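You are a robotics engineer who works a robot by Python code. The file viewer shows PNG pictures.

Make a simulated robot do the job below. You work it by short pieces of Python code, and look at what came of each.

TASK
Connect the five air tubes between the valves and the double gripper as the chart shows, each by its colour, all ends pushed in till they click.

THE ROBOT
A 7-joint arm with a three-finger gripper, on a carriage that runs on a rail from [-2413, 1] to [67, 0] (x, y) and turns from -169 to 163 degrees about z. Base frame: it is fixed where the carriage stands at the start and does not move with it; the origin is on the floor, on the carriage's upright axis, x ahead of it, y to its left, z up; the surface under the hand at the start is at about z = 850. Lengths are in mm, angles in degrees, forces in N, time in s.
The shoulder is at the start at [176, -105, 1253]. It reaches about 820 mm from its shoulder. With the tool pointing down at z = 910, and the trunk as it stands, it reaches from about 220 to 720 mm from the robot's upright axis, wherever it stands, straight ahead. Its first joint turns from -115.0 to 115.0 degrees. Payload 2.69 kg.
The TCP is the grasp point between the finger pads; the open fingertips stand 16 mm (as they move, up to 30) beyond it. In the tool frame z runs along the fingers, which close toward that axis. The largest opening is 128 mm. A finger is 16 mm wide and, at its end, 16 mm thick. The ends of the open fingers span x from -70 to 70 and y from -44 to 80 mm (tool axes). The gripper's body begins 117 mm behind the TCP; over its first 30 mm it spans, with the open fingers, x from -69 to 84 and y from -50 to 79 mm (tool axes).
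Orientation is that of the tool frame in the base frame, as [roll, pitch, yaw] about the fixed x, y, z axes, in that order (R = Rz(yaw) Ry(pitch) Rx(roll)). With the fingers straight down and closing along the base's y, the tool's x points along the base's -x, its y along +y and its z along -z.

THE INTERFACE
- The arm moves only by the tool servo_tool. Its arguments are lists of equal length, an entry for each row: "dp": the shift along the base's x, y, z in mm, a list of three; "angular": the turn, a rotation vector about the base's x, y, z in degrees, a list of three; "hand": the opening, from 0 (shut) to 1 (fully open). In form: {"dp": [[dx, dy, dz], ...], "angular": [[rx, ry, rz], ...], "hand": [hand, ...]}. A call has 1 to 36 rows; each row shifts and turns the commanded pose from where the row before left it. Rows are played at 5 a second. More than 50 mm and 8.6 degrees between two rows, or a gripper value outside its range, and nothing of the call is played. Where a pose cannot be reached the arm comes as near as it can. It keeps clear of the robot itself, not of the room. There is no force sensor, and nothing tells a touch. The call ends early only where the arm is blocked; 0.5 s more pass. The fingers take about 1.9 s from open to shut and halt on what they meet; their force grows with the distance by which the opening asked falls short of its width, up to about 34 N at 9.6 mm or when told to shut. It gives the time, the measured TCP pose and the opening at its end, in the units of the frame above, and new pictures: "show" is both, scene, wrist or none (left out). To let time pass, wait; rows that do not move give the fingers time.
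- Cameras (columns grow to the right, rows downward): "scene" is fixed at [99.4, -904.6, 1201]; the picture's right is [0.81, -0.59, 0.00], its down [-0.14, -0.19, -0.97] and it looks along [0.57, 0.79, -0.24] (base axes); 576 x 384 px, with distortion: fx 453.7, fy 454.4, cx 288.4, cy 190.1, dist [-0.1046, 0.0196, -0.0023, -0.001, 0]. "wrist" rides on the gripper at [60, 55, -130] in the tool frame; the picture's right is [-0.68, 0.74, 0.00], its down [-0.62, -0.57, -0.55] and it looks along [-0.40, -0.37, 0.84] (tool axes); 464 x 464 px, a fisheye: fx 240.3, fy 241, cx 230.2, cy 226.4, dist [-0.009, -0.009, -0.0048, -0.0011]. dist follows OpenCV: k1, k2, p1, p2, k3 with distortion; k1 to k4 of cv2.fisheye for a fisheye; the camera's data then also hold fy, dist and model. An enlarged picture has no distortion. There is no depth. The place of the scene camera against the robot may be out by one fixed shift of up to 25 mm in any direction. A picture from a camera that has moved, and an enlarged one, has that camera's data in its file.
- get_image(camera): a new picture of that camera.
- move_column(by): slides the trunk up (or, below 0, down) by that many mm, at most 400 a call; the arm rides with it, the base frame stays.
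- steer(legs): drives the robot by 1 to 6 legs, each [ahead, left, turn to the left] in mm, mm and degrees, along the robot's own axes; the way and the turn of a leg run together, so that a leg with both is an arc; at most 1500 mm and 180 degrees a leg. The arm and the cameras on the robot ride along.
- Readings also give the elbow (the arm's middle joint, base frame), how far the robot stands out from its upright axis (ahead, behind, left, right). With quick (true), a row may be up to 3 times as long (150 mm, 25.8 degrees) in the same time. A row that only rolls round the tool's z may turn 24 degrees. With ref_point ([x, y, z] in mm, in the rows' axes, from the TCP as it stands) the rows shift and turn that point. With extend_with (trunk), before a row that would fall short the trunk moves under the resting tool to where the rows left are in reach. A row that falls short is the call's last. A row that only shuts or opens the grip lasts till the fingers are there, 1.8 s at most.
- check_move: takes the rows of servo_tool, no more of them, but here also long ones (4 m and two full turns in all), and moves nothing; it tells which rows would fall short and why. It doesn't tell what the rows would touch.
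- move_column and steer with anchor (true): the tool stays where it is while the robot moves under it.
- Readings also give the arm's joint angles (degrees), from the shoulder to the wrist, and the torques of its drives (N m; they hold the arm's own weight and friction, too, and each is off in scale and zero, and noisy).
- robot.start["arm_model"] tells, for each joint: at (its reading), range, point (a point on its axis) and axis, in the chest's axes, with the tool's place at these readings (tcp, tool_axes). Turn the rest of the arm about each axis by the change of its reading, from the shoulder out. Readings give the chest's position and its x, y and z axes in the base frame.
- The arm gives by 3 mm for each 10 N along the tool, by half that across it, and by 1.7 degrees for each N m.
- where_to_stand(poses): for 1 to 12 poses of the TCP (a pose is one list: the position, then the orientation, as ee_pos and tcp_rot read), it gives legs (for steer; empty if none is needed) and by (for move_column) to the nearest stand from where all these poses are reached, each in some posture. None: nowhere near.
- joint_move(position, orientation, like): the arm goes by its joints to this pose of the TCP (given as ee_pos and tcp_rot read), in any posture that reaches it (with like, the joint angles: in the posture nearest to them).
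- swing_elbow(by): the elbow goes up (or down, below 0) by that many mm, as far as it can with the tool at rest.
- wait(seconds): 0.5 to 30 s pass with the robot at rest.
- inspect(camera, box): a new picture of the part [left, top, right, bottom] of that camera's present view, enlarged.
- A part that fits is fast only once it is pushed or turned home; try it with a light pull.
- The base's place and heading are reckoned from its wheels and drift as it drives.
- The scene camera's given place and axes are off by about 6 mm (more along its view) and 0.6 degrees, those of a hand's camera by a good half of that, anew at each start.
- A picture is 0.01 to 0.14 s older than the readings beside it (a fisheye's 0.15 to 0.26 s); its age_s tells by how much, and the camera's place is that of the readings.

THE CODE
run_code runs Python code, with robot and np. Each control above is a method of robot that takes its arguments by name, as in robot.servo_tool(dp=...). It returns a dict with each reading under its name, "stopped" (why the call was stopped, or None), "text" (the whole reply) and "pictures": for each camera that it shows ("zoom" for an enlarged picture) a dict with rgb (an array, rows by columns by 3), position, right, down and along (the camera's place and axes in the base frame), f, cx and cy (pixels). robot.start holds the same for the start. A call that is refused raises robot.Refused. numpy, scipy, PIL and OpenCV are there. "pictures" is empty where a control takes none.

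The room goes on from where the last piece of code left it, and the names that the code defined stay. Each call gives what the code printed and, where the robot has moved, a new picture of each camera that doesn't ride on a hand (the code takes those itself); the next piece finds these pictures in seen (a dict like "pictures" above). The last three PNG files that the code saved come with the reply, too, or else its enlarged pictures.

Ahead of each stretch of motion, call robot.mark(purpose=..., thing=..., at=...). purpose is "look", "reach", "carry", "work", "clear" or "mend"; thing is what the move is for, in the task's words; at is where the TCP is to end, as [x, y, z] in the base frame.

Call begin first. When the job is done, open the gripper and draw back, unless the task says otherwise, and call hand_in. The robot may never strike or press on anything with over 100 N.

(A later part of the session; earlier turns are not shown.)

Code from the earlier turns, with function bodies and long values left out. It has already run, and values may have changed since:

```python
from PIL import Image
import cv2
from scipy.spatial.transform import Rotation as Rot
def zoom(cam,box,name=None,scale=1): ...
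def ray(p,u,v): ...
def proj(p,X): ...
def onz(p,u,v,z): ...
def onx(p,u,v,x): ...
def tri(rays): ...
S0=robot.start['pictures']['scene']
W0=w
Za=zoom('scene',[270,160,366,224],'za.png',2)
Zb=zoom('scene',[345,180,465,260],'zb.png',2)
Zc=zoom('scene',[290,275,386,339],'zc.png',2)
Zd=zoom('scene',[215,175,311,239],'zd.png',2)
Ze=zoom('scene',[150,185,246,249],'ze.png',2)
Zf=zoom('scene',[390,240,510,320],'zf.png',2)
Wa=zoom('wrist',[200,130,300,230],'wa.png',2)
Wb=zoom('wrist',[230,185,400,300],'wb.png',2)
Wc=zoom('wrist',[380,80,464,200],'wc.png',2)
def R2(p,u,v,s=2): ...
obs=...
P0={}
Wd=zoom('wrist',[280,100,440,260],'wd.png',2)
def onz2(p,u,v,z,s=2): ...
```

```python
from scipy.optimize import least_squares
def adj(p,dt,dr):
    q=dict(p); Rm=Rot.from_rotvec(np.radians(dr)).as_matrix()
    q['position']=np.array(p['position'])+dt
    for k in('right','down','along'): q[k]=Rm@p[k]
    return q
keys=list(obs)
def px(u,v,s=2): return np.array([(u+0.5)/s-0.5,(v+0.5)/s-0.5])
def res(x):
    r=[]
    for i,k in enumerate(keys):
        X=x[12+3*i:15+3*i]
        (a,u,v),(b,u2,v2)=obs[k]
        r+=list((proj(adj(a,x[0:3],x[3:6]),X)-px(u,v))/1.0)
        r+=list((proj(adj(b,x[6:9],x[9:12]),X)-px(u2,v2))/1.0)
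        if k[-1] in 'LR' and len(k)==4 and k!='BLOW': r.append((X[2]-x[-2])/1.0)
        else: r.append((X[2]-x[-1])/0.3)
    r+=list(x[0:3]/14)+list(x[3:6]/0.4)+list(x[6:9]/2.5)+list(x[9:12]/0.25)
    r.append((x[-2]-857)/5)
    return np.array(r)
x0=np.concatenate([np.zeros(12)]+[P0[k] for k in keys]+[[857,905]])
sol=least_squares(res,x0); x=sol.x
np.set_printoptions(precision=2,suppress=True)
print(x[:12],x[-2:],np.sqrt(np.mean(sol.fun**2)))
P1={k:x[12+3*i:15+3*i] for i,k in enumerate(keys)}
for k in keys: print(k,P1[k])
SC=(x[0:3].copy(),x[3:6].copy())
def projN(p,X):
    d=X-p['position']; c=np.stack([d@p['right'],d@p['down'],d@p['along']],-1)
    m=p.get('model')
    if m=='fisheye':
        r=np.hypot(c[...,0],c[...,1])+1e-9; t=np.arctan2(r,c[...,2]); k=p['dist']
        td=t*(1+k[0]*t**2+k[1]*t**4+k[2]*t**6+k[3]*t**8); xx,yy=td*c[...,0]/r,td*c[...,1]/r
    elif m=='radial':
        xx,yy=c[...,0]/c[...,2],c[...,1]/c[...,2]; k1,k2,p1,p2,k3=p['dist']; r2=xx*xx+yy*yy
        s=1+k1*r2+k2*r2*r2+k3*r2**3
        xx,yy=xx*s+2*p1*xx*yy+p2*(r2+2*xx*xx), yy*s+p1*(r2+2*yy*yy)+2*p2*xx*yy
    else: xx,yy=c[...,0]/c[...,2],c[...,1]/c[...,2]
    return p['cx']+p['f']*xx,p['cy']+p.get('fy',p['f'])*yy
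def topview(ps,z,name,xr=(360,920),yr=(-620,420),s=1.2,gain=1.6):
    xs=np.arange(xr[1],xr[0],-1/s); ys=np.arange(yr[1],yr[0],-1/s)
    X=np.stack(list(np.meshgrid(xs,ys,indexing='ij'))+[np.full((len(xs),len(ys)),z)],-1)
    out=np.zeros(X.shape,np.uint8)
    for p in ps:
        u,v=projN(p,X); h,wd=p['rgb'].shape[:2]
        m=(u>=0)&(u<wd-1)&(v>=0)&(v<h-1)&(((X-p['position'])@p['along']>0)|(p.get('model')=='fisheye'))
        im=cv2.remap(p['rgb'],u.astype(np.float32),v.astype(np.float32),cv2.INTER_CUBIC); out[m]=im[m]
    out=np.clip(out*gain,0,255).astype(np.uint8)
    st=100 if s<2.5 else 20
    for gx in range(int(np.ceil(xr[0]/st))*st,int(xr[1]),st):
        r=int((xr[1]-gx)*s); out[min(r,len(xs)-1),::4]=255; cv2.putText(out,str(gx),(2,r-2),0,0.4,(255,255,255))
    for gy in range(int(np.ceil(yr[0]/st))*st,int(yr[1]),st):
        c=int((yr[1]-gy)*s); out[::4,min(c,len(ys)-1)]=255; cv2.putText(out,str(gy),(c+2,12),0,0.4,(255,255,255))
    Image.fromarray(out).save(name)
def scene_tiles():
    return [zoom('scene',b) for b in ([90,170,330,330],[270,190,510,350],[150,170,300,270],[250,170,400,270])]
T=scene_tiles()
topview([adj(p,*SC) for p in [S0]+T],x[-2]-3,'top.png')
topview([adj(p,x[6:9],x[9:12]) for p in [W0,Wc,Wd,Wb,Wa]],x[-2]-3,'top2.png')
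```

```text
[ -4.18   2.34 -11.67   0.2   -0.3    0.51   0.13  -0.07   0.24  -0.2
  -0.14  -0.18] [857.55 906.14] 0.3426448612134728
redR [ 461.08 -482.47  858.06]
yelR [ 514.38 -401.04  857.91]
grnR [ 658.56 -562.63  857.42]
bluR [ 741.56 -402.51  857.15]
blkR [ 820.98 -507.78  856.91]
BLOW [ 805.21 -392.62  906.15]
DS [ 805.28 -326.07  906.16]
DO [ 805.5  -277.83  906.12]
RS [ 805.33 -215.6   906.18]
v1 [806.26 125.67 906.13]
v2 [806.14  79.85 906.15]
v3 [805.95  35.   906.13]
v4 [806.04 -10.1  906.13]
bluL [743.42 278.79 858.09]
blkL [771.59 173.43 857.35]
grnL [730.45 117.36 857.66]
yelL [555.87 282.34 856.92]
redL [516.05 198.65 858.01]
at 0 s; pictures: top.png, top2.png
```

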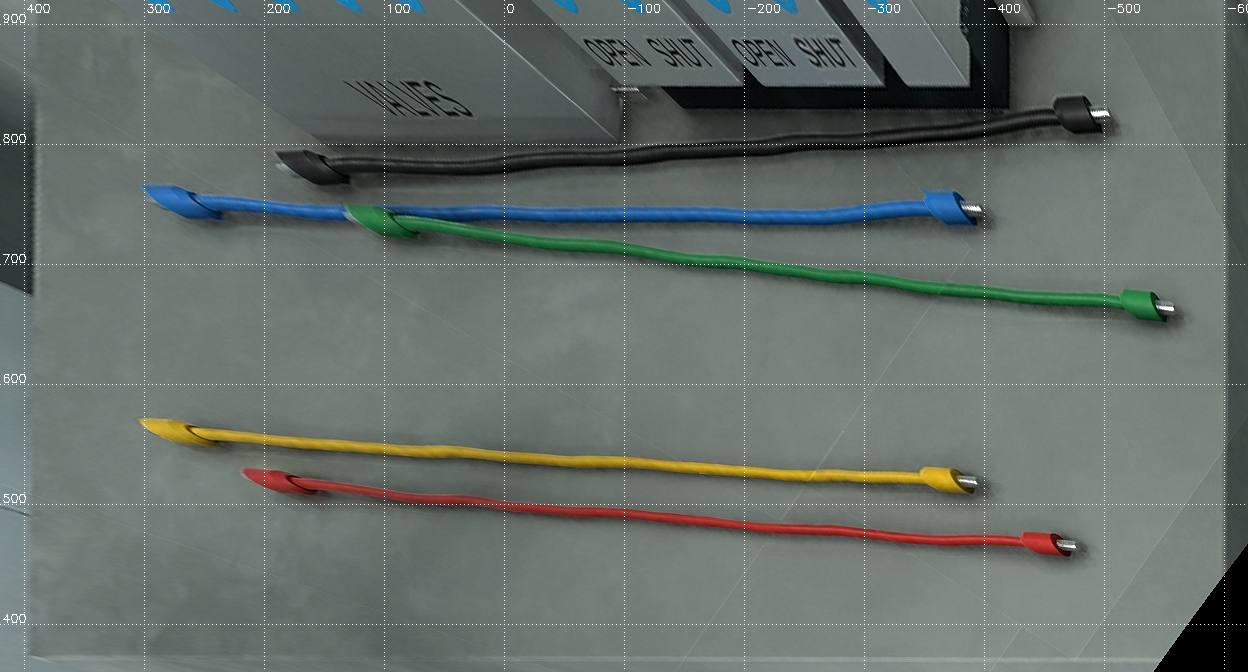

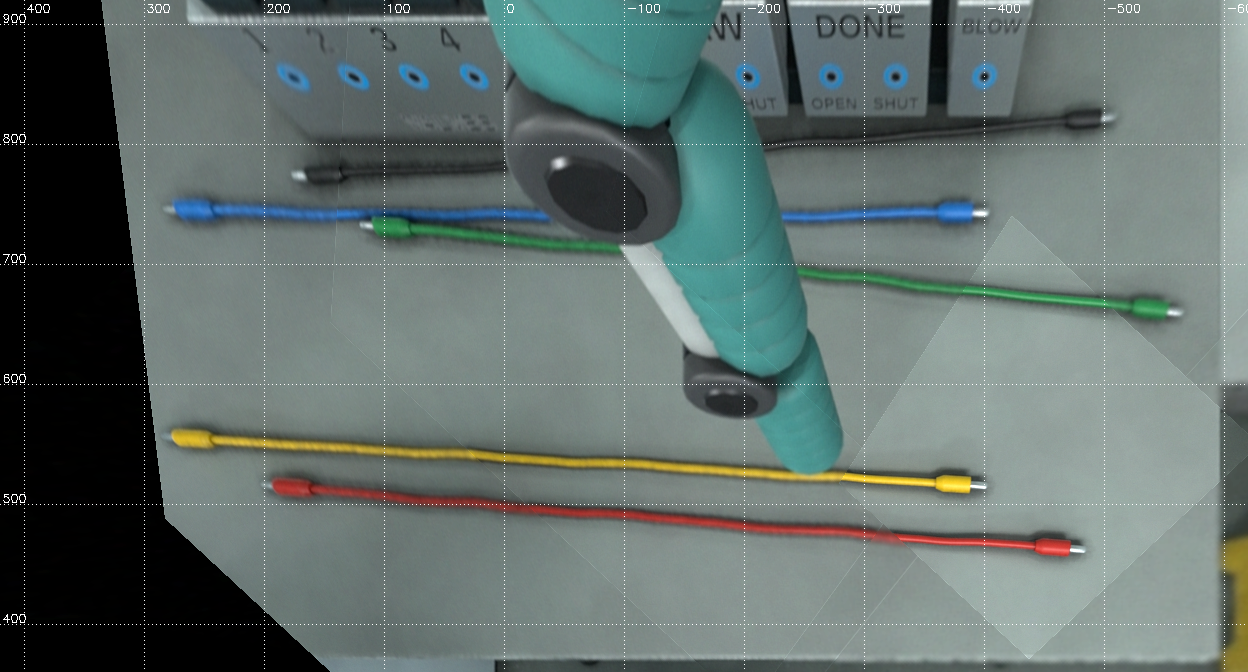

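```python
AM=robot.start['arm_model']; q0=np.array(AM['at']); RG=np.array(AM['range'])
PT=np.array(AM['point']); AX=np.array(AM['axis']); AX/=np.linalg.norm(AX,axis=1)[:,None]
def fk(q,chest):
    R=np.eye(3);t=np.zeros(3);pts=[]
    for i in range(7):
        pts.append(R@PT[i]+t+chest)
        Ri=Rot.from_rotvec(AX[i]*np.radians(q[i]-q0[i])).as_matrix()
        t=t+R@(PT[i]-Ri@PT[i]); R=R@Ri
    return R@np.array(AM['tcp'])+t+chest, R@np.array(AM['tool_axes']).T, np.array(pts)
def ik(p,Rt,chest,qi,w=0.02):
    def f(q):
        a,b,_=fk(q,chest)
        return np.concatenate([a-p,200*Rot.from_matrix(b@Rt.T).as_rotvec(),w*(q-qi)])
    s=least_squares(f,np.clip(qi,RG[:,0]+1,RG[:,1]-1),bounds=(RG[:,0],RG[:,1]))
    return s.x,np.linalg.norm(s.fun[:6])
def frame(psi,t,odd):
    psi,t=np.radians([psi,t])
    z=np.array([np.sin(t)*np.cos(psi),np.sin(t)*np.sin(psi),-np.cos(t)])
    u=np.array([np.cos(t)*np.cos(psi),np.cos(t)*np.sin(psi),np.sin(t)]); l=np.cross(u,z)
    c,s=np.cos(np.pi/6),0.5
    if odd=='A': return np.stack([l,u,z],1)
    return np.stack([c*u-s*l,-s*u-c*l,z],1)
def rpy(R): return Rot.from_matrix(R).as_euler('xyz',degrees=True)
def Rof(e): return Rot.from_euler('xyz',e,degrees=True).as_matrix()
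def ipose(p0,R0,p1,R1,s):
    return p0+(p1-p0)*s, Rot.from_rotvec(s*Rot.from_matrix(R1@R0.T).as_rotvec()).as_matrix()@R0
np.set_printoptions(precision=1,suppress=True,linewidth=160)
seq=[('bluR',[741,-355,878],-90,'B'),('DO',[755,-278,927],0,'B'),('grnL',[728,65,878],84,'A'),('v5',[755,-55,927],0,'A'),('blkL',[765,125,878],70,'A'),('v3',[755,35,927],0,'A'),
('bluL',[743,225,878],90,'A'),('v1',[755,126,927],0,'A'),('blkR',[800,-465,878],-50,'B'),('BLOW',[755,-393,927],0,'B'),('grnR',[662,-510,878],-95,'B'),('DS',[755,-326,927],0,'B'),
('yelL',[552,230,878],86,'A'),('v2',[755,80,927],0,'A'),('yelR',[517,-350,878],-93,'B'),('RS',[755,-215,927],0,'B'),('redL',[512,150,878],85,'A'),('v4',[755,-10,927],0,'A'),('redR',[465,-430,878],-94,'B'),('RO',[755,-167,927],0,'B')]
for dz in (-150,):
    ch=np.array([66,0,1272+dz]); q=q0.copy(); p,R,_=fk(q,ch)
    for nm,pp,psi,odd in seq:
        p1=np.array(pp,float);R1=frame(psi,60,odd); em=0
        for s in np.linspace(0.1,1,10):
            a,b=ipose(p,R,p1,R1,s); q,e=ik(a,b,ch,q); em=max(em,e)
        p,R=p1,R1; pts=fk(q,ch)[2]
        print(nm,q,round(e,1),round(em,1),'sh',pts[2],'el',pts[3],'wr',pts[5])
SS=adj(S0,*SC)
for nm,(u,v),xx in [('sol5 top',(331.5,172.3),812),('blk top',(333.5,186.5),806)]: print(nm,onx(SS,u,v,xx))
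Zf_=adj(Zf,*SC); print('panel foot',onz2(Zf_,770,132,850.5),onz2(Zf_,860,158,850.5),onz2(Zf_,582,198,850.5))
print('panel top',onx(SS,505,12,880),'nozzle',onx(SS,441,170,832))
```

```text
bluR [ 13.6  -4.3  74.1  63.6 -95.2  73.4 -39. ] 0.0 0.0 sh [ 278.6  -36.9 1122. ] el [ 560.7  -83.1 1166.9] wr [ 741.  -112.5 1018. ]
DO [ 112.  -102.2   65.5   63.3 -164.     4.3    6.6] 39.1 39.1 sh [  67.2 -145.6 1122. ] el [ 339.  -192.7 1209.4] wr [ 539.7 -227.5 1090.9]
grnL [  65.9  -62.2   97.7    8.3  -89.5  -96.  -163.9] 0.0 179.4 sh [ 190.1 -143.3 1122. ] el [ 469.4 -161.3 1048.7] wr [ 702.7 -176.2 1018. ]
v5 [ 112.  -118.    90.3    2.  -164.   -45.3  -78.2] 61.1 61.1 sh [  67.2 -145.6 1122. ] el [ 352.6 -115.7 1085.5] wr [ 585.7  -91.1 1111.2]
blkL [  73.3  -78.6   98.4    6.9  -96.4  -71.4 -161.6] 0.0 53.1 sh [ 171.2 -150.4 1122. ] el [ 449.  -124.6 1045.5] wr [ 682.1 -102.9 1018. ]
v3 [ 112.  -124.7   91.2    2.  -164.   -41.7  -76.4] 64.1 64.1 sh [  67.2 -145.6 1122. ] el [ 346.6  -82.7 1081.1] wr [ 575.5  -31.1 1103.2]
bluL [  44.9  -55.4   96.3   11.4  -91.7  -86.  -165.7] 0.0 47.4 sh [ 237.3 -110.8 1122. ] el [ 514.2  -59.8 1055.5] wr [ 743.   -17.5 1018. ]
v1 [ 112.  -131.    93.     2.  -164.   -34.6  -77.2] 73.0 73.0 sh [  67.2 -145.6 1122. ] el [ 336.6  -52.7 1071.7] wr [ 558.9   24.  1086.1]
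blkR [ 82.7 -68.8  98.3   7.1 -70.7  42.  -86.6] 0.0 89.4 sh [ 146.  -155.8 1122. ] el [ 417.  -223.  1045.9] wr [ 644.2 -279.2 1018. ]
BLOW [101.  -71.2  68.9  61.9 -67.6 -30.6 -84.4] 0.0 0.0 sh [  96.1 -154.2 1122. ] el [ 339.5 -293.8 1192.6] wr [ 512.5 -393.  1067. ]
grnR [  29.5   -5.1   71.5   72.9  108.6  -64.2 -172. ] 10.1 10.1 sh [ 262.7  -77.3 1122. ] el [ 520.8 -194.4 1180. ] wr [ 670.4 -262.2 1011. ]
DS [  63.7  -33.4   52.1  106.2  -27.7  -49.1 -121. ] 0.0 0.0 sh [ 195.6 -140.8 1122. ] el [ 409.9 -266.1 1270.6] wr [ 512.5 -325.9 1067. ]
yelL [ 112.  -127.4   90.    25.6  -91.6  -76.8 -172. ] 15.6 24.5 sh [  67.2 -145.6 1122. ] el [ 344.1  -69.3 1087. ] wr [ 561.4   -9.3 1018.3]
v2 [  87.8 -119.7   62.7   77.2 -127.    36.1 -140.4] 0.0 43.5 sh [ 132.  -156.9 1122. ] el [ 362.3  -13.6 1222.7] wr [ 512.5   80.  1067. ]
yelR [ 112.  -116.7   73.2   65.9  -89.2   86.   -37.9] 0.0 0.0 sh [  67.2 -145.6 1122. ] el [ 351.3 -122.5 1171.3] wr [ 529.7 -107.8 1018. ]
RS [ 112.  -108.1   63.1   70.6 -164.    12.     6.3] 28.4 28.4 sh [  67.2 -145.6 1122. ] el [ 338.6 -164.3 1220.5] wr [ 530.9 -177.5 1084.9]
redL [  78.6 -123.6   37.5  116.1 -164.     6.3 -138.2] 147.5 184.6 sh [ 157. -154. 1122.] el [ 300.5  -10.7 1328.3] wr [ 396.    84.7 1135.1]
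v4 [ 102.2 -121.1   61.9   79.2 -146.6   29.4 -125.8] 0.0 137.2 sh [  92.8 -153.5 1122. ] el [ 348.1  -66.2 1226.3] wr [ 512.5  -10.  1067. ]
redR [ 112.  -106.2   65.9   86.1  -97.1   74.2  -22.5] 0.0 0.0 sh [  67.2 -145.6 1122. ] el [ 342.2 -173.8 1207.3] wr [ 482.  -188.1 1018. ]
RO [ 112.  -112.6   62.4   74.  -164.    16.9    6.5] 19.2 19.2 sh [  67.2 -145.6 1122. ] el [ 338.  -143.  1223.8] wr [ 524.1 -141.1 1079.2]
sol5 top [812.  -74.4 976.9]
blk top [806. -90. 945.]
panel foot [ 908.5 -416.   850.5] [ 910.6 -436.6  850.5] [ 840.  -415.2  850.5]
panel top [ 880.  -454.7 1317.7] nozzle [ 832.  -376.  1027.8]
at 0 s; pictures: none, as the robot has not moved
```

```python
def simseq(seq,q,ch,t=60,verbose=True):
    p=None
    for nm,pp,psi,odd in seq:
        p1=np.array(pp,float); em=0; qs=[]
        a1=psi+(120 if odd=='B' else 0)
        if p is None:
            q,e=ik(p1,frame(psi,t,odd),ch,q); qs=[q]
        else:
            for s in np.linspace(0.1,1,10):
                ps=psi0+(psi-psi0)*s; ro=ro0+((odd=='B')-ro0)*s
                Rr=frame(ps,t,'A')@Rot.from_euler('z',120*ro,degrees=True).as_matrix()
                q,e=ik(p+(p1-p)*s,Rr,ch,q); em=max(em,e); qs.append(q)
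        p=p1;psi0=psi;ro0=float(odd=='B'); pts=fk(q,ch)[2]
        print(nm,q,round(e,1),round(em,1),'min|q6|',np.abs(np.array(qs)[:,5]).min().round(),'sh',pts[2],'el',pts[3])
print(np.abs(frame(0,60,'A')@Rot.from_euler('z',120,degrees=True).as_matrix()-frame(0,60,'B')).max())
for q7 in(170,-170):
  simseq(seq[:(20 if q7>0 else 4)],np.array([20,-10,70,60,120,-75,q7.real]),np.array([66,0,1172.])); print()
```

```text
2.220446049250313e-16
bluR [-12.9  30.7  87.8  44.1 122.  -68.1 172. ] 0.0 0 min|q6| 68.0 sh [ 279.    35.2 1172. ] el [ 553.7  -52.6 1147.8]
DO [-58.6 112.1  99.    5.7  47.   60.  108.9] 0.0 0.0 min|q6| 4.0 sh [ 207.8  134.1 1172. ] el [ 373.1  -89.6 1092.2]
grnL [-26.2  55.6 104.2   6.6  11.5 121.8 -71.8] 0.0 0.0 min|q6| 70.0 sh [ 266.8   69.5 1172. ] el [ 501.9  -63.1 1067.7]
v5 [-110.7  135.    99.8    2.    34.9   36.6   26.9] 21.2 21.2 min|q6| 37.0 sh [  70.5  146.9 1172. ] el [ 322.9   32.8 1088.5]
blkL [-48.1  74.  101.1  13.3  29.6  99.6 -54.7] 0.0 15.8 min|q6| 44.0 sh [ 230.9  116.8 1172. ] el [ 478.2   -3.6 1082.3]
v3 [-112.   128.2   98.8    2.    26.    36.9   39.3] 42.9 42.9 min|q6| 37.0 sh [  67.1  145.6 1172. ] el [ 334.5   67.9 1093.3]
bluL [-35.9  48.5 100.4  14.9  24.2 106.  -61.6] 0.0 34.2 min|q6| 43.0 sh [ 253.2   92.1 1172. ] el [ 522.7   31.7 1085.9]
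v1 [-112.   115.2   97.3    2.    -1.3   35.1   72.2] 55.4 55.4 min|q6| 35.0 sh [  67.1  145.6 1172. ] el [ 347.1  129.9 1100.7]
blkR [-17.8  59.4  91.   36.4  48.6 -11.8 172. ] 0.0 47.8 min|q6| 2.0 sh [ 275.5   48.  1172. ] el [ 489.7 -142.2 1131.8]
BLOW [-21.7  83.6 100.2   3.1  43.6  69.6 102.8] 0.0 0.0 min|q6| 0.0 sh [ 271.9   58.1 1172. ] el [ 401.9 -185.7 1086.4]
grnR [ -7.5  43.2  91.8  34.4 116.1 -57.5 159.2] 0.0 0.0 min|q6| 4.0 sh [ 281.7   20.4 1172. ] el [ 513.8 -146.6 1127.7]
DS [-44.2 102.   95.3  13.8  49.6  62.2 100.9] 0.0 0.0 min|q6| 0.0 sh [ 238.6  109.4 1172. ] el [ 389.1 -129.9 1110.3]
yelL [-112.   130.6  106.4    2.    19.3  114.3  -61. ] 2.4 6.8 min|q6| 72.0 sh [  67.1  145.6 1172. ] el [ 318.8   60.9 1057.1]
v2 [-112.   122.3   97.9    2.    14.6   35.9   53.5] 51.0 57.1 min|q6| 36.0 sh [  67.1  145.6 1172. ] el [ 342.3   95.7 1097.6]
yelR [-86.9 120.7  85.   51.3 106.9 -56.1 172. ] 0.0 173.1 min|q6| 38.0 sh [ 134.4  156.8 1172. ] el [ 374.7   -4.1 1162.1]
RS [-67.9 115.7  78.7  52.5  78.5  46.4  78.3] 0.0 30.2 min|q6| 1.0 sh [ 185.   145.5 1172. ] el [ 378.9  -68.  1194. ]
redL [-102.8  134.3   83.2   55.8   20.7   99.7  -84.4] 0.0 0.0 min|q6| 55.0 sh [  91.2  153.1 1172. ] el [ 337.9    2.  1170.9]
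v4 [-102.4  123.6   71.    72.1  129.5   32.2  -70.5] 0.0 0.0 min|q6| 32.0 sh [  92.3  153.4 1172. ] el [ 356.    50.8 1232.4]
redR [  1.9  56.1  72.4 134.3 164.  107.5  12.2] 53.1 53.1 min|q6| 34.0 sh [ 283.    -5.1 1172. ] el [ 433.9 -246.1 1225.4]
RO [ -2.4  39.5  56.6 124.9 123.4  72.    9. ] 0.0 38.4 min|q6| 72.0 sh [ 282.9    6.7 1172. ] el [ 489.5 -149.5 1300.9]

bluR [  16.2   -8.    81.9   60.2  122.2  -72.4 -172. ] 6.3 0 min|q6| 72.0 sh [ 276.8  -43.9 1172. ] el [ 563.   -85.6 1177.6]
DO [  61.8  -37.8   59.1  110.2  -11.5  -58.9 -128.6] 0.0 0.0 min|q6| 59.0 sh [ 200.1 -138.4 1172. ] el [ 441.5 -246.3 1289.5]
grnL [  60.8  -56.3  102.2   10.9  -89.9  -92.5 -172. ] 0.0 0.0 min|q6| 60.0 sh [ 202.7 -137.  1172. ] el [ 475.2 -158.4 1077.1]
v5 [ 112.  -117.6   97.5    2.  -164.   -34.2  -84.7] 58.9 58.9 min|q6| 33.0 sh [  67.2 -145.6 1172. ] el [ 346.1 -118.3 1099.9]
at 0 s; pictures: none, as the robot has not moved
```

```python
def ikq1(p,Rt,chest,q1,qi):
    def f(r):
        a,b,_=fk(np.r_[q1,r],chest)
        return np.concatenate([a-p,200*Rot.from_matrix(b@Rt.T).as_rotvec()])
    lo=RG[1:,0].copy();hi=RG[1:,1].copy(); lo[4]=0
    s=least_squares(f,np.clip(qi[1:],lo+1,hi-1),bounds=(lo,hi))
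    return np.r_[q1,s.x],np.linalg.norm(s.fun)
for zc in (920,):
  ch=np.array([66,0,zc])
  for nm,pp,psi,odd in [seq[i] for i in (0,1,2,3,4,6,7,9,10,16,18,19)]:
    print(nm)
    for q1 in (-40,0,30,60,90):
        best=None
        for q5 in(-80,0,60):
            q,e=ikq1(np.array(pp,float),frame(psi,60,odd),ch,q1,np.array([q1,-q1,50,60,q5,50,-60+(120 if odd=='B' else 0)]))
            if e<0.5: best=q;break
        if best is not None: print('   ',best)
print(robot.where_to_stand(poses=[list(pp)+list(rpy(frame(psi,60,odd))) for nm,pp,psi,odd in seq[:12]])['text'])
```

```text
bluR
    [  0.   13.8  50.3  62.7 -88.3  79.6 -68.3]
    [ 30.  -25.9  52.6  57.8 -89.8  91.4 -71.1]
DO
    [-40.   94.9  45.4  60.3  47.6  60.9 106.6]
    [  0.   50.5  23.8 100.4  68.1  49.5  87.8]
    [ 30.    8.5  16.7 111.9  83.6  37.9  84.5]
    [ 60.  -35.3  20.  106.6  94.3  25.   89.3]
    [ 90.  -72.6  32.1  85.7  73.1  17.7 119.5]
grnL
    [  0.   22.8  46.3  70.9  21.  109.  -66.6]
    [ 30.  -17.5  45.4  72.6  30.7  97.8 -57.4]
    [ 60.  -55.4  59.3  43.8  30.6  98.9 -41. ]
v5
    [-40.   70.4  14.7 115.   94.1  30.8 -37.5]
    [  0.   13.5   2.1 132.6 134.2  20.9 -63. ]
    [  60.   -74.7   16.4  112.4 -125.8   17.3 -144.5]
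blkL
    [-40.   65.1  52.9  57.2  28.6 101.5 -51.4]
    [  0.   14.5  37.5  88.4  44.3  81.5 -53.5]
    [ 30.  -26.7  39.2  85.2  52.   71.6 -44.9]
    [ 60.  -64.   52.2  58.7  47.4  70.  -27.2]
bluL
    [-40.   53.4  65.   31.5  16.5 121.6 -54.3]
    [  0.    2.2  47.5  68.5  33.3  94.7 -52.3]
    [ 30.  -37.2  54.   54.9  36.9  88.8 -39.4]
v1
    [ -40.    34.6    7.6  125.3 -163.8   15.7 -110.9]
    [   0.   -28.8    6.6  126.6 -118.4   30.6 -149.7]
    [  30.   -69.2   17.2  111.  -102.4   38.6 -164.8]
    [  90.  -126.2   50.3   50.5  -66.6   45.   146.4]
BLOW
    [  0.   59.7  43.3  64.5  47.8  64.8 100.6]
    [30.  21.5 31.5 86.7 61.  52.  95.2]
    [ 60.  -20.2  31.3  87.1  67.1  40.2 102.1]
    [ 90.  -58.6  42.7  65.7  52.7  35.7 125.8]
grnR
    [  0.   33.9  53.1  56.8 -84.4  65.3 -73.1]
    [ 30.   -5.7  47.9  67.6 -88.3  72.7 -65.5]
    [ 60.  -44.5  58.   46.5 -88.2  87.9 -78. ]
redL
    [-40.   78.2  21.  119.4  14.6 102.8 -89.8]
    [  0.   23.8   8.3 140.5  33.2  87.5 -84.8]
    [ 30.  -26.7   8.6 140.   53.5  75.3 -75.7]
    [ 60.  -68.8  17.8 125.1  61.9  68.6 -65.4]
    [  90.  -100.2   30.4  102.3   56.3   70.1  -54. ]
redR
    [ -40.    90.8   30.7  101.6 -106.3   42.4  -39.2]
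    [   0.    43.4   15.4  129.2 -116.6   50.6  -24. ]
    [  30.    -3.5   11.2  136.1 -107.3   62.2  -25.5]
    [ 60.  -49.4  16.7 127.  -96.4  73.6 -32. ]
    [ 90.  -85.   28.2 106.4 -91.5  81.5 -43.1]
RO
    [-40.   85.2  26.9  95.   68.9  44.8  93.7]
    [  0.   36.   10.4 121.3  91.1  36.2  78.6]
    [ 30.  -10.6   7.3 125.7 117.7  23.4  68.7]
    [ 60.  -54.3  14.9 114.7 149.1  12.4  51.4]
    [ 90.  -88.5  28.6  92.  115.    1.6  93.5]
legs: [[64.3, 0.0, 0.0], [0.0, 0.0, 15.0]]
by: -200.0
at 0 s; pictures: scene
```

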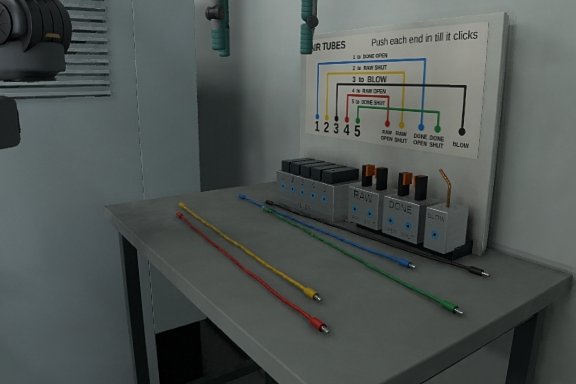

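```python
Zh=zoom('scene',[0,0,240,160],'zh.png',2)
Zh_=adj(Zh,*SC)
for X in ([176,-105,1253],[176,-105,1272],[60,0,1172],[246,-105,1272],[160,0,1172]): print(X,proj(Zh_,X)*2)
Wg=zoom('wrist',[160,0,330,90],'wg.png',2)
```

```text
[176, -105, 1253] [157.8 216.6]
[176, -105, 1272] [149.9 155. ]
[60, 0, 1172] [-230.9  468.1]
[246, -105, 1272] [385.  170.4]
[160, 0, 1172] [107.6 465. ]
at 0 s; pictures: zh.png, wg.png
```

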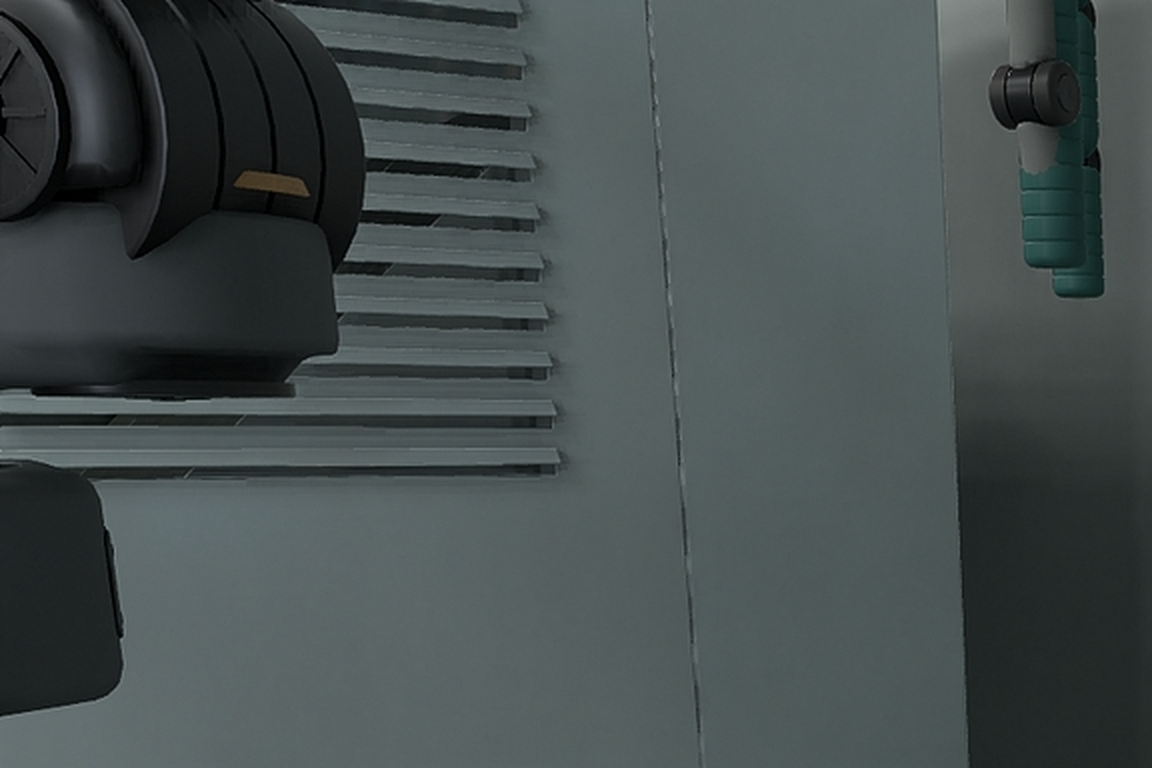

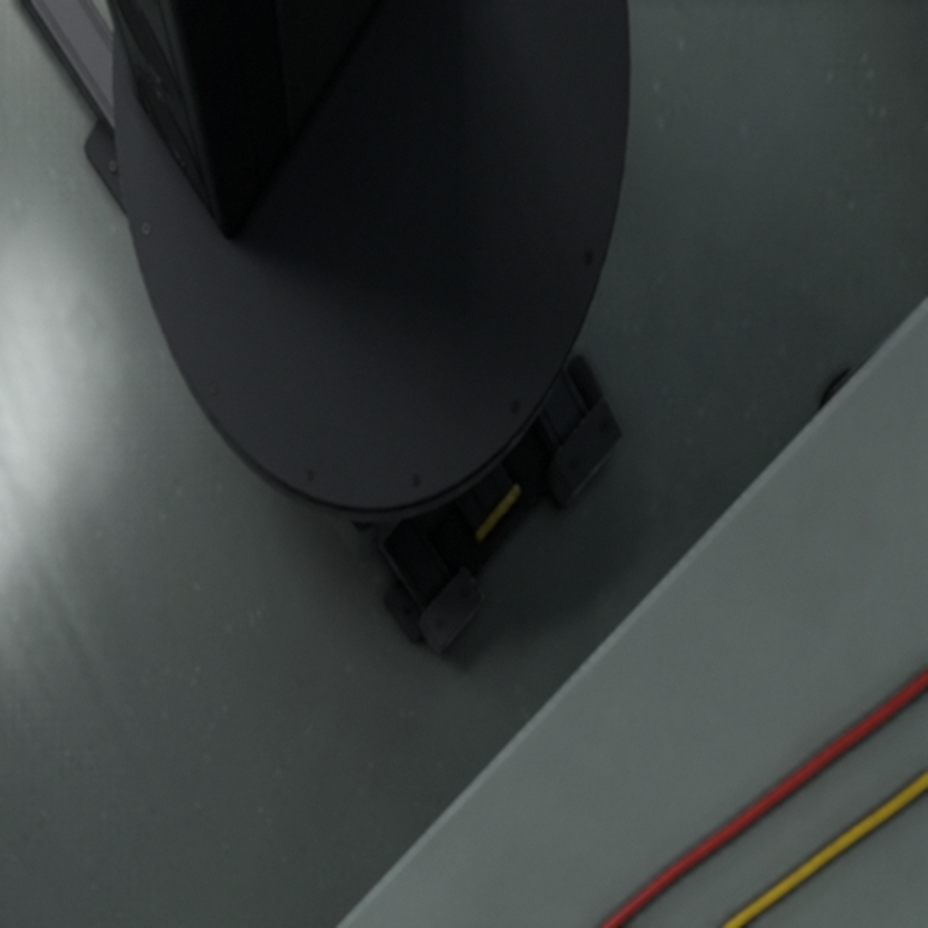

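```python
from scipy.interpolate import PchipInterpolator
ST={'r':robot.start,'hand':1.0}
def upd(r):
    if 'ee_pos' in r: ST['r']=r
    return r
def cur():
    r=ST['r']; return np.array(r['ee_pos'],float),Rof(r['tcp_rot'])
def show(r=None):
    r=r or ST['r']
    print('t',r['time_s'],'stop',r['stopped'],'pos',r['ee_pos'],'rot',r['tcp_rot'],'w',r['gripper_width'],'\n  q',r['joint angles'],'tq',r['joint torques'],'chest',r['chest position'])
def rows_from(poses,hands,start=None):
    p,R=start or cur(); dp=[];an=[]
    for a,b in poses:
        dp.append([float(v) for v in a-p]); an.append([float(v) for v in np.degrees(Rot.from_matrix(b@R.T).as_rotvec())]); p,R=a,b
    return dict(dp=dp,angular=an,hand=[float(h) for h in hands])
def ease(n):
    s=np.arange(1,n+1)/n; return 0.5*s+0.5*(3*s*s-2*s**3)
def line(p1,R1,hand=None,v=35,wv=6.5,nmin=1):
    p,R=cur(); p1=np.array(p1,float)
    n=int(max(nmin,np.ceil(np.linalg.norm(p1-p)/v),np.ceil(np.degrees(Rot.from_matrix(R1@R.T).magnitude())/wv)))
    h0=ST['hand']; h1=h0 if hand is None else hand
    return rows_from([ipose(p,R,p1,R1,s) for s in ease(n)],[h0+(h1-h0)*min(1,1.3*(i+1)/n) for i in range(n)])
def play(rows):
    r=upd(robot.servo_tool(**rows)); ST['hand']=rows['hand'][-1]; show(r); return r
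robot.mark(purpose='reach',thing='blue tube, gripper end',at=[741,-355,878])
r=upd(robot.steer(legs=[[63,0,0]])); print(r['text'])
rows=line([735,-325,1275],frame(-90,60,'B'),hand=0.22)
print(len(rows['dp']),robot.check_move(**rows)['text'])
```

```text
time_s: 1.3
ee_pos: [473.4, -383.6, 1238.8]
tcp_rot: [-179.9, -0.2, -179.9]
gripper_width: 127.9
joint angles: [42.1, 8.3, 19.1, 82.9, -27.9, 93.3, -78.3]
joint torques: [-0.36, -0.81, -11.62, -5.99, -0.1, 0.11, 0.07]
elbow: [320.3, -203.0, 1530.9]
trunk travel left (down, up): [-890.0, 100.0]
robot x, y, heading: [65.9, 1.2, 0.0]
stands out: [490.0, 2687.0, 229.0, 435.0]
chest position: [64.6, 0.1, 1272.5]
chest axes: [[1.0, 0.0018, -0.0015], [-0.0018, 1.0, 0.0], [0.0015, 0.0, 1.0]]
13 every row is in reach
at 1 s; pictures: scene
```

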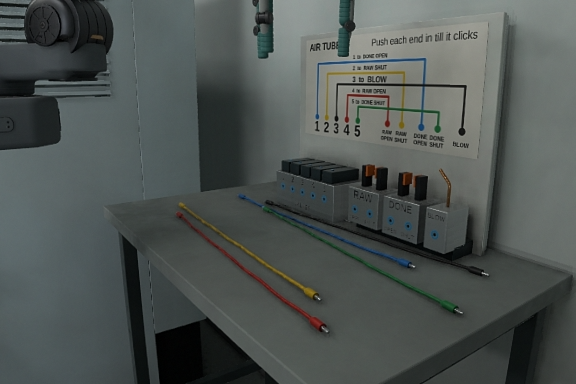

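```python
PORT={k:P1[k].copy() for k in ('v1','v2','v3','v4','RS','DO','DS','BLOW')}
PORT['v5']=np.array([806,-55.3,906.1]); PORT['RO']=np.array([805.4,-167.4,906.1])
CAL={'s':np.r_[SC[0],SC[1]],'w':np.zeros(6)}
def fix(p,cam,pose=None,cal=None):
    c=(cal or CAL)
    if cam=='scene': return adj(p,c['s'][:3],c['s'][3:6])
    R=(pose or cur())[1]; return adj(p,R@c['w'][:3],R@c['w'][3:6])
def full(cam): return robot.get_image(camera=cam)['pictures'][cam]
def zat(cam,X,half=39,base=None):
    b=base or full(cam); u,v=proj(fix(b,cam),X); H,W=b['rgb'].shape[:2]
    hx,hy=(half*1.5,half) if cam=='scene' else (half,half)
    u=np.clip(u,hx,W-hx); v=np.clip(v,hy,H-hy)
    return zoom(cam,[int(u-hx),int(v-hy),int(u+hx),int(v+hy)])
def ringfit(z,zf,X,rad=9.0):
    # ring centre by resampling the face plane
    s=8; g=np.arange(-18,18,1/s)
    Y,Zz=np.meshgrid(g,g); G=np.stack([np.full(Y.shape,X[0]),X[1]+Y,X[2]+Zz],-1)
    u,v=projN(zf,G); H,W=z['rgb'].shape[:2]
    im=cv2.remap(z['rgb'],u.astype(np.float32),v.astype(np.float32),cv2.INTER_LINEAR).astype(float)
    b=(im[...,2]-im[...,0])/(im.sum(-1)+20); ok=im[...,2]>im[...,1]*1.05
    b=cv2.GaussianBlur(b*ok,(0,0),1.5)
    if b.max()<0.12: return None
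    m=(b>0.5*np.percentile(b[b>0.6*b.max()],50)).astype(np.uint8)
    cs,_=cv2.findContours(m,cv2.RETR_EXTERNAL,cv2.CHAIN_APPROX_NONE)
    c=max(cs,key=cv2.contourArea)[:,0,:].astype(float)
    if len(c)<60: return None
    f=lambda a:np.hypot(c[:,0]-a[0],c[:,1]-a[1])-a[2]
    a=least_squares(f,[*c.mean(0),60]).x; rms=np.sqrt(np.mean(f(a)**2))/s
    if rms>0.35 or not 5<a[2]/s<11: return None
    Xc=np.array([X[0],X[1]+a[0]/s-18,X[2]+a[1]/s-18])
    return proj(zf,Xc),a[2]/s,rms,Xc
OBS=[]
def meta(z): return {k:v for k,v in z.items() if k!='rgb'}
def seeports(cam,names=None,half=None,verbose=True):
    b=full(cam); bf=fix(b,cam); out={}
    for k in names or PORT:
        X=PORT[k]; u,v=proj(bf,X); H,W=b['rgb'].shape[:2]
        if not(12<u<W-12 and 12<v<H-12): continue
        if cam=='wrist' and np.hypot(u-230,v-226)>235: continue
        d=np.linalg.norm(X-bf['position'])
        try: z=zat(cam,X,half or (32 if cam=='scene' else max(20,int(240*24/d))),b)
        except robot.Refused as e: continue
        f=ringfit(z,fix(z,cam),X)
        if f is None: continue
        OBS.append(dict(cam=cam,k=k,z=meta(z),uv=f[0],pose=cur(),t=ST['r']['time_s'])); out[k]=f[3]
        if verbose: print(cam,k,np.round(f[3]-X,2),'r %.2f rms %.2f'%f[1:3])
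    return out
np.set_printoptions(precision=2,suppress=True,linewidth=160)
seeports('scene'); seeports('wrist')
Wopen=full('wrist'); pose_open=cur()
play(rows)
W1=full('wrist'); Image.fromarray(W1['rgb']).resize((928,928),Image.LANCZOS).save('w1.png')
seeports('wrist')
```

```text
scene v1 [ 0.   -0.38  0.2 ] r 8.92 rms 0.08
scene v2 [0.   0.17 0.13] r 8.89 rms 0.07
scene v3 [ 0.   -0.18  0.08] r 8.87 rms 0.06
scene v4 [ 0.   -0.2   0.03] r 8.85 rms 0.06
scene RS [ 0.   -0.06 -0.03] r 8.78 rms 0.04
scene DO [ 0.    0.1  -0.22] r 8.78 rms 0.04
scene DS [ 0.   -0.1  -0.05] r 8.77 rms 0.04
scene BLOW [ 0.    0.17 -0.18] r 8.75 rms 0.04
scene v5 [ 0.   -0.06 -0.09] r 8.85 rms 0.05
scene RO [ 0.   -0.12  0.16] r 8.80 rms 0.05
wrist v3 [ 0.    5.38 -4.26] r 9.38 rms 0.28
wrist v4 [ 0.    4.81 -3.84] r 9.24 rms 0.20
wrist DO [ 0.    4.1  -2.48] r 8.93 rms 0.08
wrist DS [ 0.    4.11 -2.16] r 8.90 rms 0.08
wrist BLOW [ 0.    4.57 -1.93] r 8.88 rms 0.07
t 4.5 stop None pos [733.1, -325.0, 1274.8] rot [-139.0, -48.7, -139.0] w 28.0 
  q [12.3, -6.1, 44.3, 64.2, -89.5, 90.2, -73.3] tq [-0.3, -1.14, -16.29, -5.62, -1.53, -0.46, 0.08] chest [63.9, 0.1, 1272.5]
at 4 s; pictures: scene, w1.png
```

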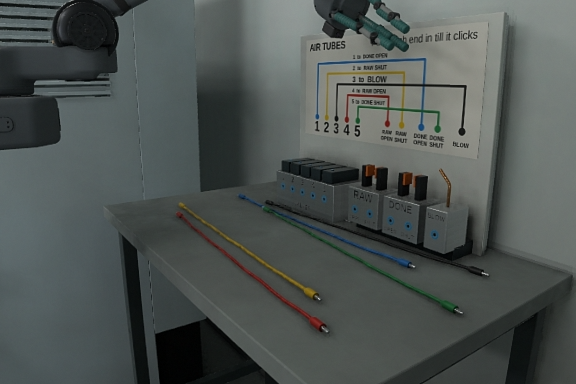

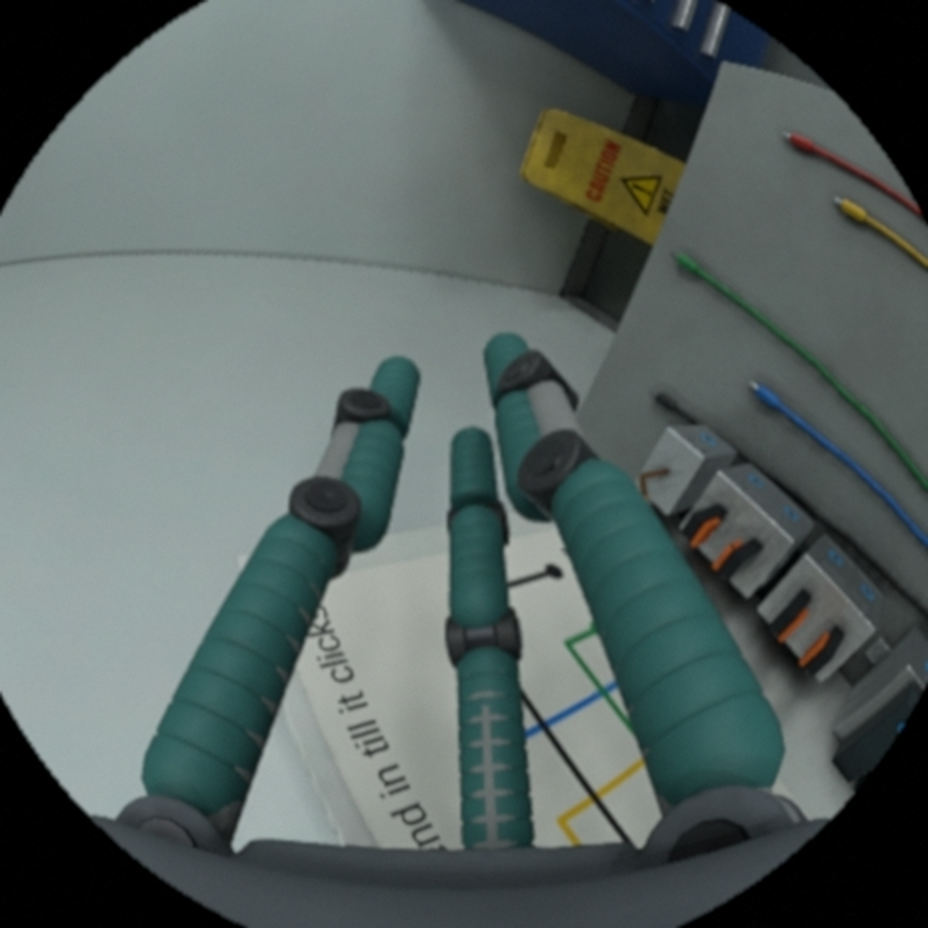

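```python
def draw(z,zf,curves,name,s=2,gain=1.4):
    im=np.array(Image.fromarray(z['rgb']).resize((z['rgb'].shape[1]*s,z['rgb'].shape[0]*s),Image.LANCZOS))
    im=np.clip(im*gain,0,255).astype(np.uint8)
    for C,col in curves:
        u,v=projN(zf,np.atleast_2d(C)); P=np.stack([(u+0.5)*s-0.5,(v+0.5)*s-0.5],-1)
        if len(P)==1: cv2.drawMarker(im,tuple(int(round(a)) for a in P[0]),col,cv2.MARKER_CROSS,12,1)
        else: cv2.polylines(im,[np.round(P*16).astype(np.int32)],False,col,1,cv2.LINE_AA,4)
    if name: Image.fromarray(im).save(name)
    return im
def circ(c,a,r,n=40):
    a=np.array(a,float); a/=np.linalg.norm(a); e=np.cross(a,[0.1,0.2,1]); e/=np.linalg.norm(e); f=np.cross(a,e)
    t=np.linspace(0,2*np.pi,n); return c+r*(np.outer(np.cos(t),e)+np.outer(np.sin(t),f))
def fingers(wd,zt,pose=None):
    p,R=pose or cur(); out=[]
    for a in (90,-30,210):
        c=np.array([np.cos(np.radians(a)),np.sin(np.radians(a)),0])*(wd/2+8)
        out.append((circ(p+R@(c+[0,0,zt]),R[:,2],5),(255,255,0)))
        out.append((circ(p+R@(c+[0,0,zt-3]),R[:,2],8),(255,0,255)))
        out.append((circ(p+R@(c+[0,0,zt-30]),R[:,2],8),(255,0,255)))
    return out
p,R=cur()
F1s=zat('scene',p+R[:,2]*0,32); F1w=zat('wrist',p+R[:,2]*20,55); F1pose=cur()
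draw(F1s,fix(F1s,'scene'),fingers(28,29),'a.png'); draw(F1w,fix(F1w,'wrist'),fingers(28,29),'b.png')
z=zoom('scene',[290,0,440,100],'c.png',2)
```

```text
at 4 s; pictures: a.png, b.png, c.png
```

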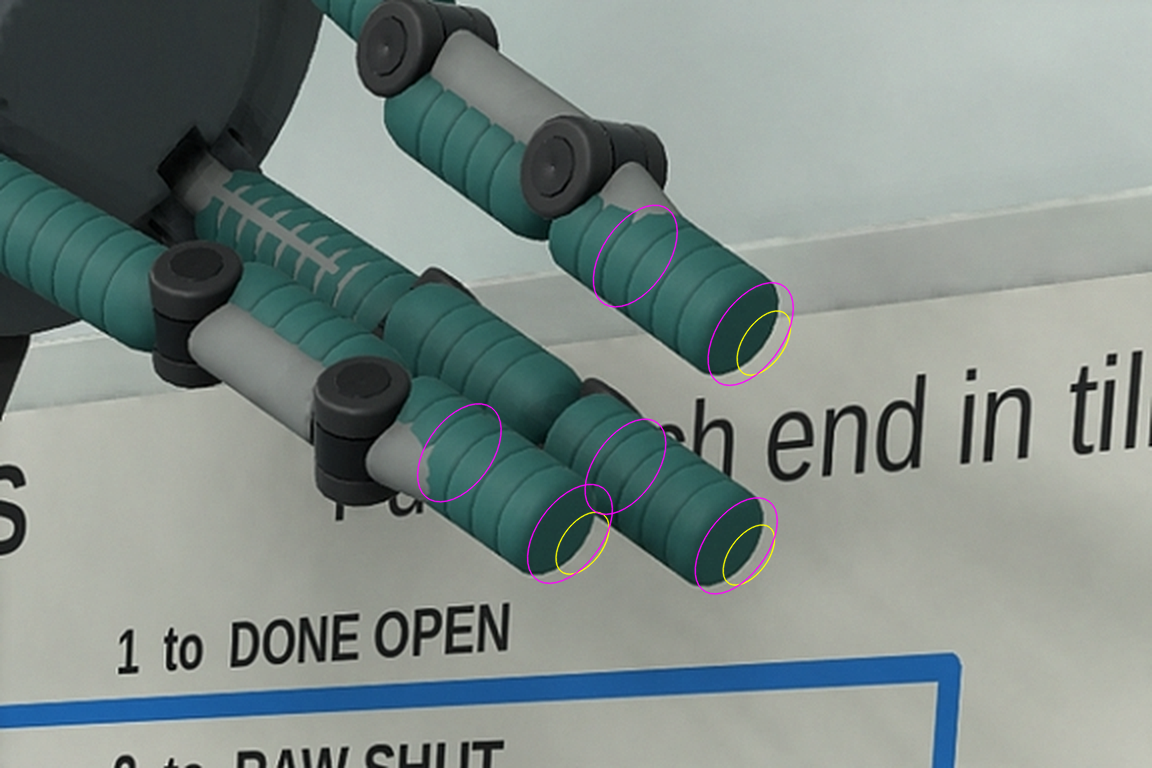

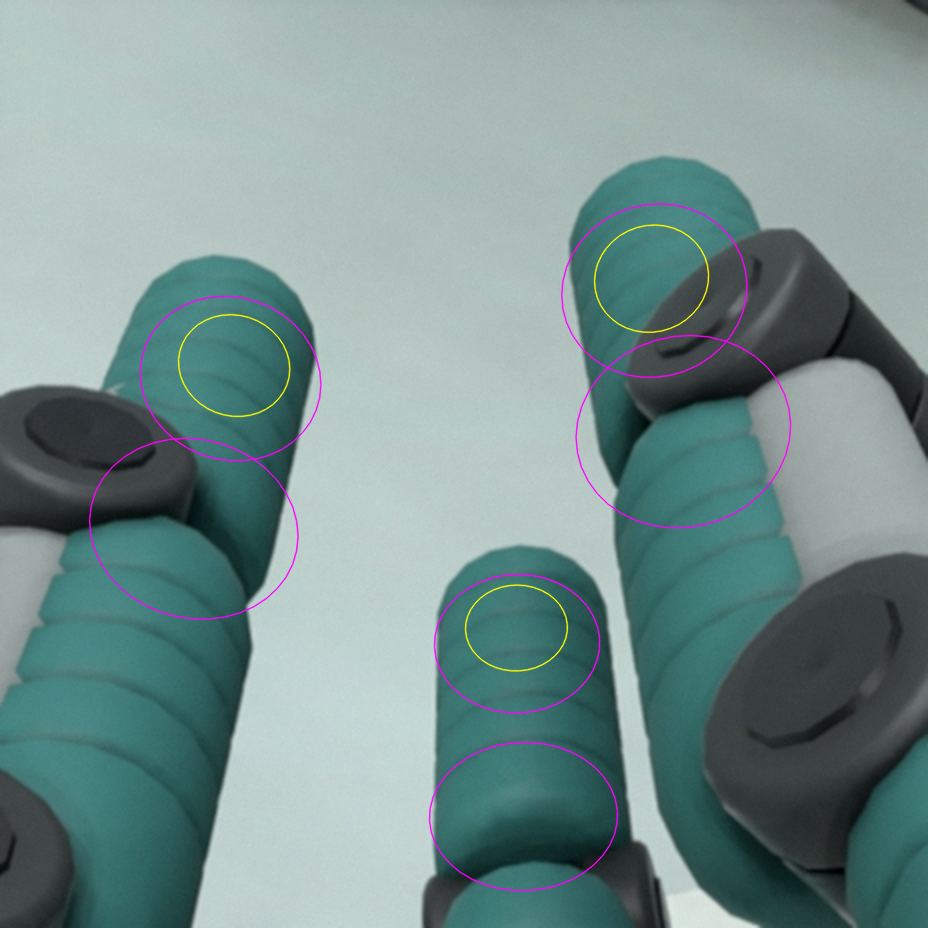

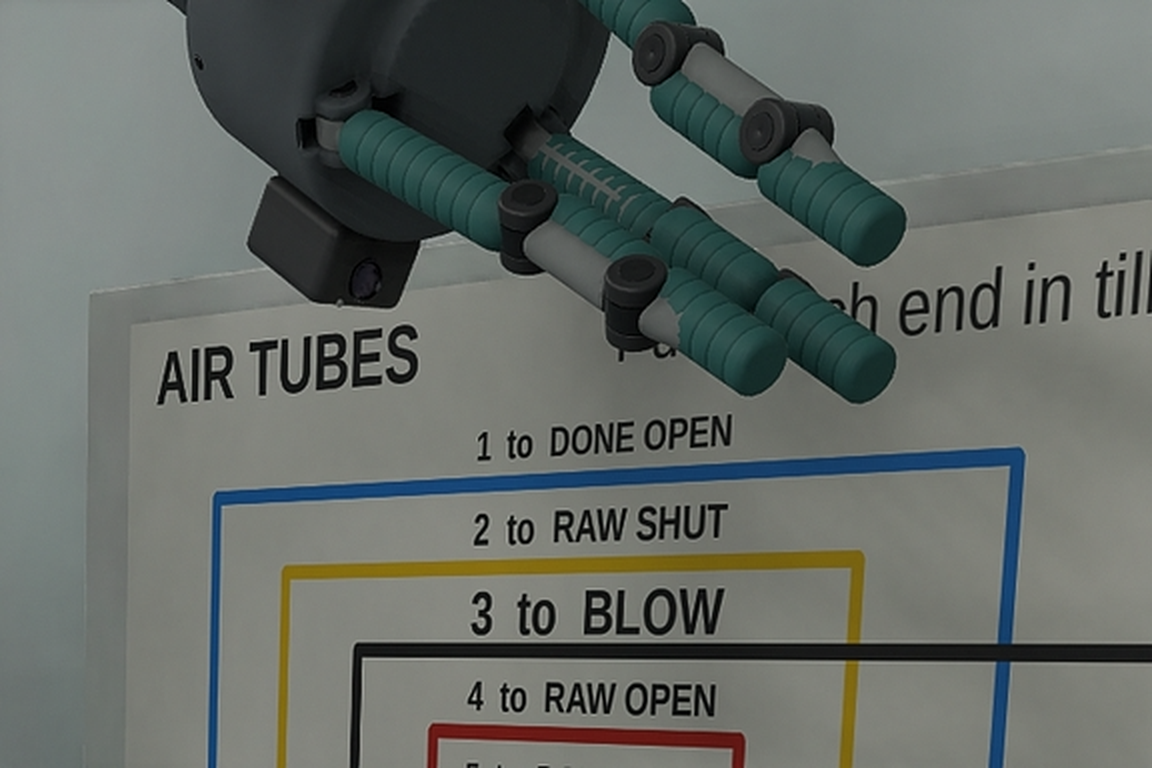

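```python
zc_=fix(z,'scene'); p,R=cur(); Rf=frame(-90,60,'A')
for nm,(u,v) in {'lens':(365,278),'c1':(400,305),'c2':(312,300),'c3':(248,243),'c4':(272,178),'c5':(420,245)}.items():
    o,d=R2(zc_,u,v)
    print(nm,[np.round(Rf.T@(o+d*(xx-o[0])/d[0]-p),0) for xx in (713,733,753)])
def sil_points(z,zf,wd,zt,pose,cam,back=16):
    rgb=z['rgb'].astype(float); t=(rgb[...,1]-rgb[...,0])/(rgb[...,1]+rgb[...,0]+10)
    t=cv2.GaussianBlur(t,(0,0),0.7); up=cv2.resize(rgb[...,0],None,fx=4,fy=4,interpolation=cv2.INTER_CUBIC)
    tt=cv2.resize(t,None,fx=4,fy=4,interpolation=cv2.INTER_CUBIC)
    m=(tt>0.17).astype(np.uint8); cs,_=cv2.findContours(m,cv2.RETR_LIST,cv2.CHAIN_APPROX_NONE)
    pts=np.concatenate([c[::6,0,:] for c in cs if len(c)>200]); 
    from scipy.ndimage import map_coordinates
    out=[]; gx=cv2.Sobel(t,cv2.CV_64F,1,0); gy=cv2.Sobel(t,cv2.CV_64F,0,1); H,W=t.shape
    for q in (pts+0.5)/4-0.5:
        if not(8<q[0]<W-8 and 8<q[1]<H-8): continue
        g=np.array([map_coordinates(a,[[q[1]],[q[0]]],order=1)[0] for a in(gx,gy)]); g/=np.linalg.norm(g)+1e-9
        s=np.linspace(-5,5,41); pr=map_coordinates(rgb[...,0],[q[1]+s*g[1],q[0]+s*g[0]],order=1)
        a,b=pr[:6].mean(),pr[-6:].mean()
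        if a<b+45 or a<85: continue
        i=np.argmax(pr<(a+b)/2); out.append(q+g*s[i])
    return np.array(out)
def raysN(p,uv):
    d=np.outer((uv[:,0]-p['cx'])/p['f'],p['right'])+np.outer((uv[:,1]-p['cy'])/p['f'],p['down'])+p['along']
    return p['position'],d/np.linalg.norm(d,axis=1)[:,None]
def fsdf(zf,uv,pose,rho,zt,rad,re,ang):
    o,d=raysN(zf,uv); p,R=pose; o=R.T@(o-p); d=d@R
    c=np.stack([rho*np.cos(ang),rho*np.sin(ang),np.full(len(ang),zt-8)],1)
    s=((c-o)*d).sum(1)[:,None]+np.linspace(-22,22,177)[None]
    X=o+s[...,None]*d[:,None,:]
    a=np.hypot(X[...,0]-c[:,0:1],X[...,1]-c[:,1:2])-(rad-re); b=X[...,2]-(zt-re)
    sd=np.hypot(np.maximum(a,0),np.maximum(b,0))+np.minimum(np.maximum(a,b),0)-re
    i=sd.argmin(1); return sd.min(1),X[np.arange(len(i)),i,2]
FO=[]
def addfingers(z,cam,wd,zt,pose,tol=5,cal=None):
    zf=fix(z,cam,pose,cal); uv=sil_points(z,zf,wd,zt,pose,cam)
    A=np.radians([90,-30,210]); E=[fsdf(zf,uv,pose,wd/2+8,zt,8,2.5,np.full(len(uv),a)) for a in A]
    D=np.array([e[0] for e in E]); j=np.abs(D).argmin(0); n=np.arange(len(uv)); zz=np.array([e[1] for e in E])[j,n]
    k=(np.abs(D[j,n])<tol)&(zz>zt-14)
    FO.append(dict(z=meta(z),cam=cam,uv=uv[k],ang=A[j[k]],wd=wd,pose=pose)); return k.sum()
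print(addfingers(F1w,'wrist',28,29,F1pose),addfingers(F1s,'scene',28,26,F1pose))
def fitf(x):
    cal={'w':x[:6],'s':x[6:12]}; r=[]
    for o in FO: r+=list(fsdf(fix(o['z'],o['cam'],o['pose'],cal),o['uv'],o['pose'],x[12],x[13],x[14],x[15],o['ang'])[0]/0.3)
    r+=list(x[:3]/3)+list(x[3:6]/0.3)+list((x[6:9]-CAL['s'][:3])/5)+list((x[9:12]-CAL['s'][3:])/0.1)+[(x[13]-29.5)/1,(x[14]-8)/0.1]
    return np.array(r)
s_=least_squares(fitf,np.r_[np.zeros(6),CAL['s'],22,29,8,2.5],loss='soft_l1',diff_step=None,x_scale=1)
print(s_.x,np.sqrt(np.mean(s_.fun**2)))
```

```text
lens [array([ -20.,  -55., -114.]), array([  -0.,  -63., -135.]), array([  20.,  -72., -156.])]
c1 [array([-20., -54., -98.]), array([  -0.,  -63., -118.]), array([  20.,  -72., -139.])]
c2 [array([ -20.,  -69., -130.]), array([  -0.,  -78., -152.]), array([  20.,  -87., -174.])]
c3 [array([ -20.,  -68., -163.]), array([  -0.,  -77., -186.]), array([  20.,  -86., -209.])]
c4 [array([ -20.,  -49., -162.]), array([  -0.,  -57., -185.]), array([  20.,  -66., -208.])]
c5 [array([-20., -38., -99.]), array([  -0.,  -47., -119.]), array([  20.,  -55., -140.])]
405 185
[ -3.87  -3.28   5.2    0.15  -0.13   0.31   1.09   1.97 -13.5    0.21  -0.34   0.56  22.1   29.14   7.89   3.26] 1.367131024205199
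at 4 s; pictures: none, as the robot has not moved
```

```python
r=upd(robot.move_column(by=-335)); show(r)
CAL['w']=s_.x[:6].copy()
W2=full('wrist'); Image.fromarray(W2['rgb']).resize((928,928),Image.LANCZOS).save('w1.png')
seeports('wrist')
p,R=cur(); F2pose=cur()
F2s=zat('scene',(p+P1['bluR'])/2,36); F2w=zat('wrist',P1['bluR']+[0,15,0],30)
draw(F2s,fix(F2s,'scene'),fingers(28,29),'a.png'); draw(F2w,fix(F2w,'wrist'),[(P1['bluR'],(255,0,0))],'b.png')
```

```text
t 8.9 stop None pos [733.5, -325.8, 939.7] rot [-138.9, -48.7, -139.1] w 28.0 
  q [12.8, -6.7, 44.5, 64.3, -89.5, 90.2, -72.9] tq [-0.24, -1.19, -15.96, -5.62, -1.64, -0.48, 0.06] chest [63.1, 0.5, 939.8]
wrist RS [ 0.   -4.2  -1.68] r 8.65 rms 0.04
at 9 s; pictures: scene, w1.png, a.png, b.png
```

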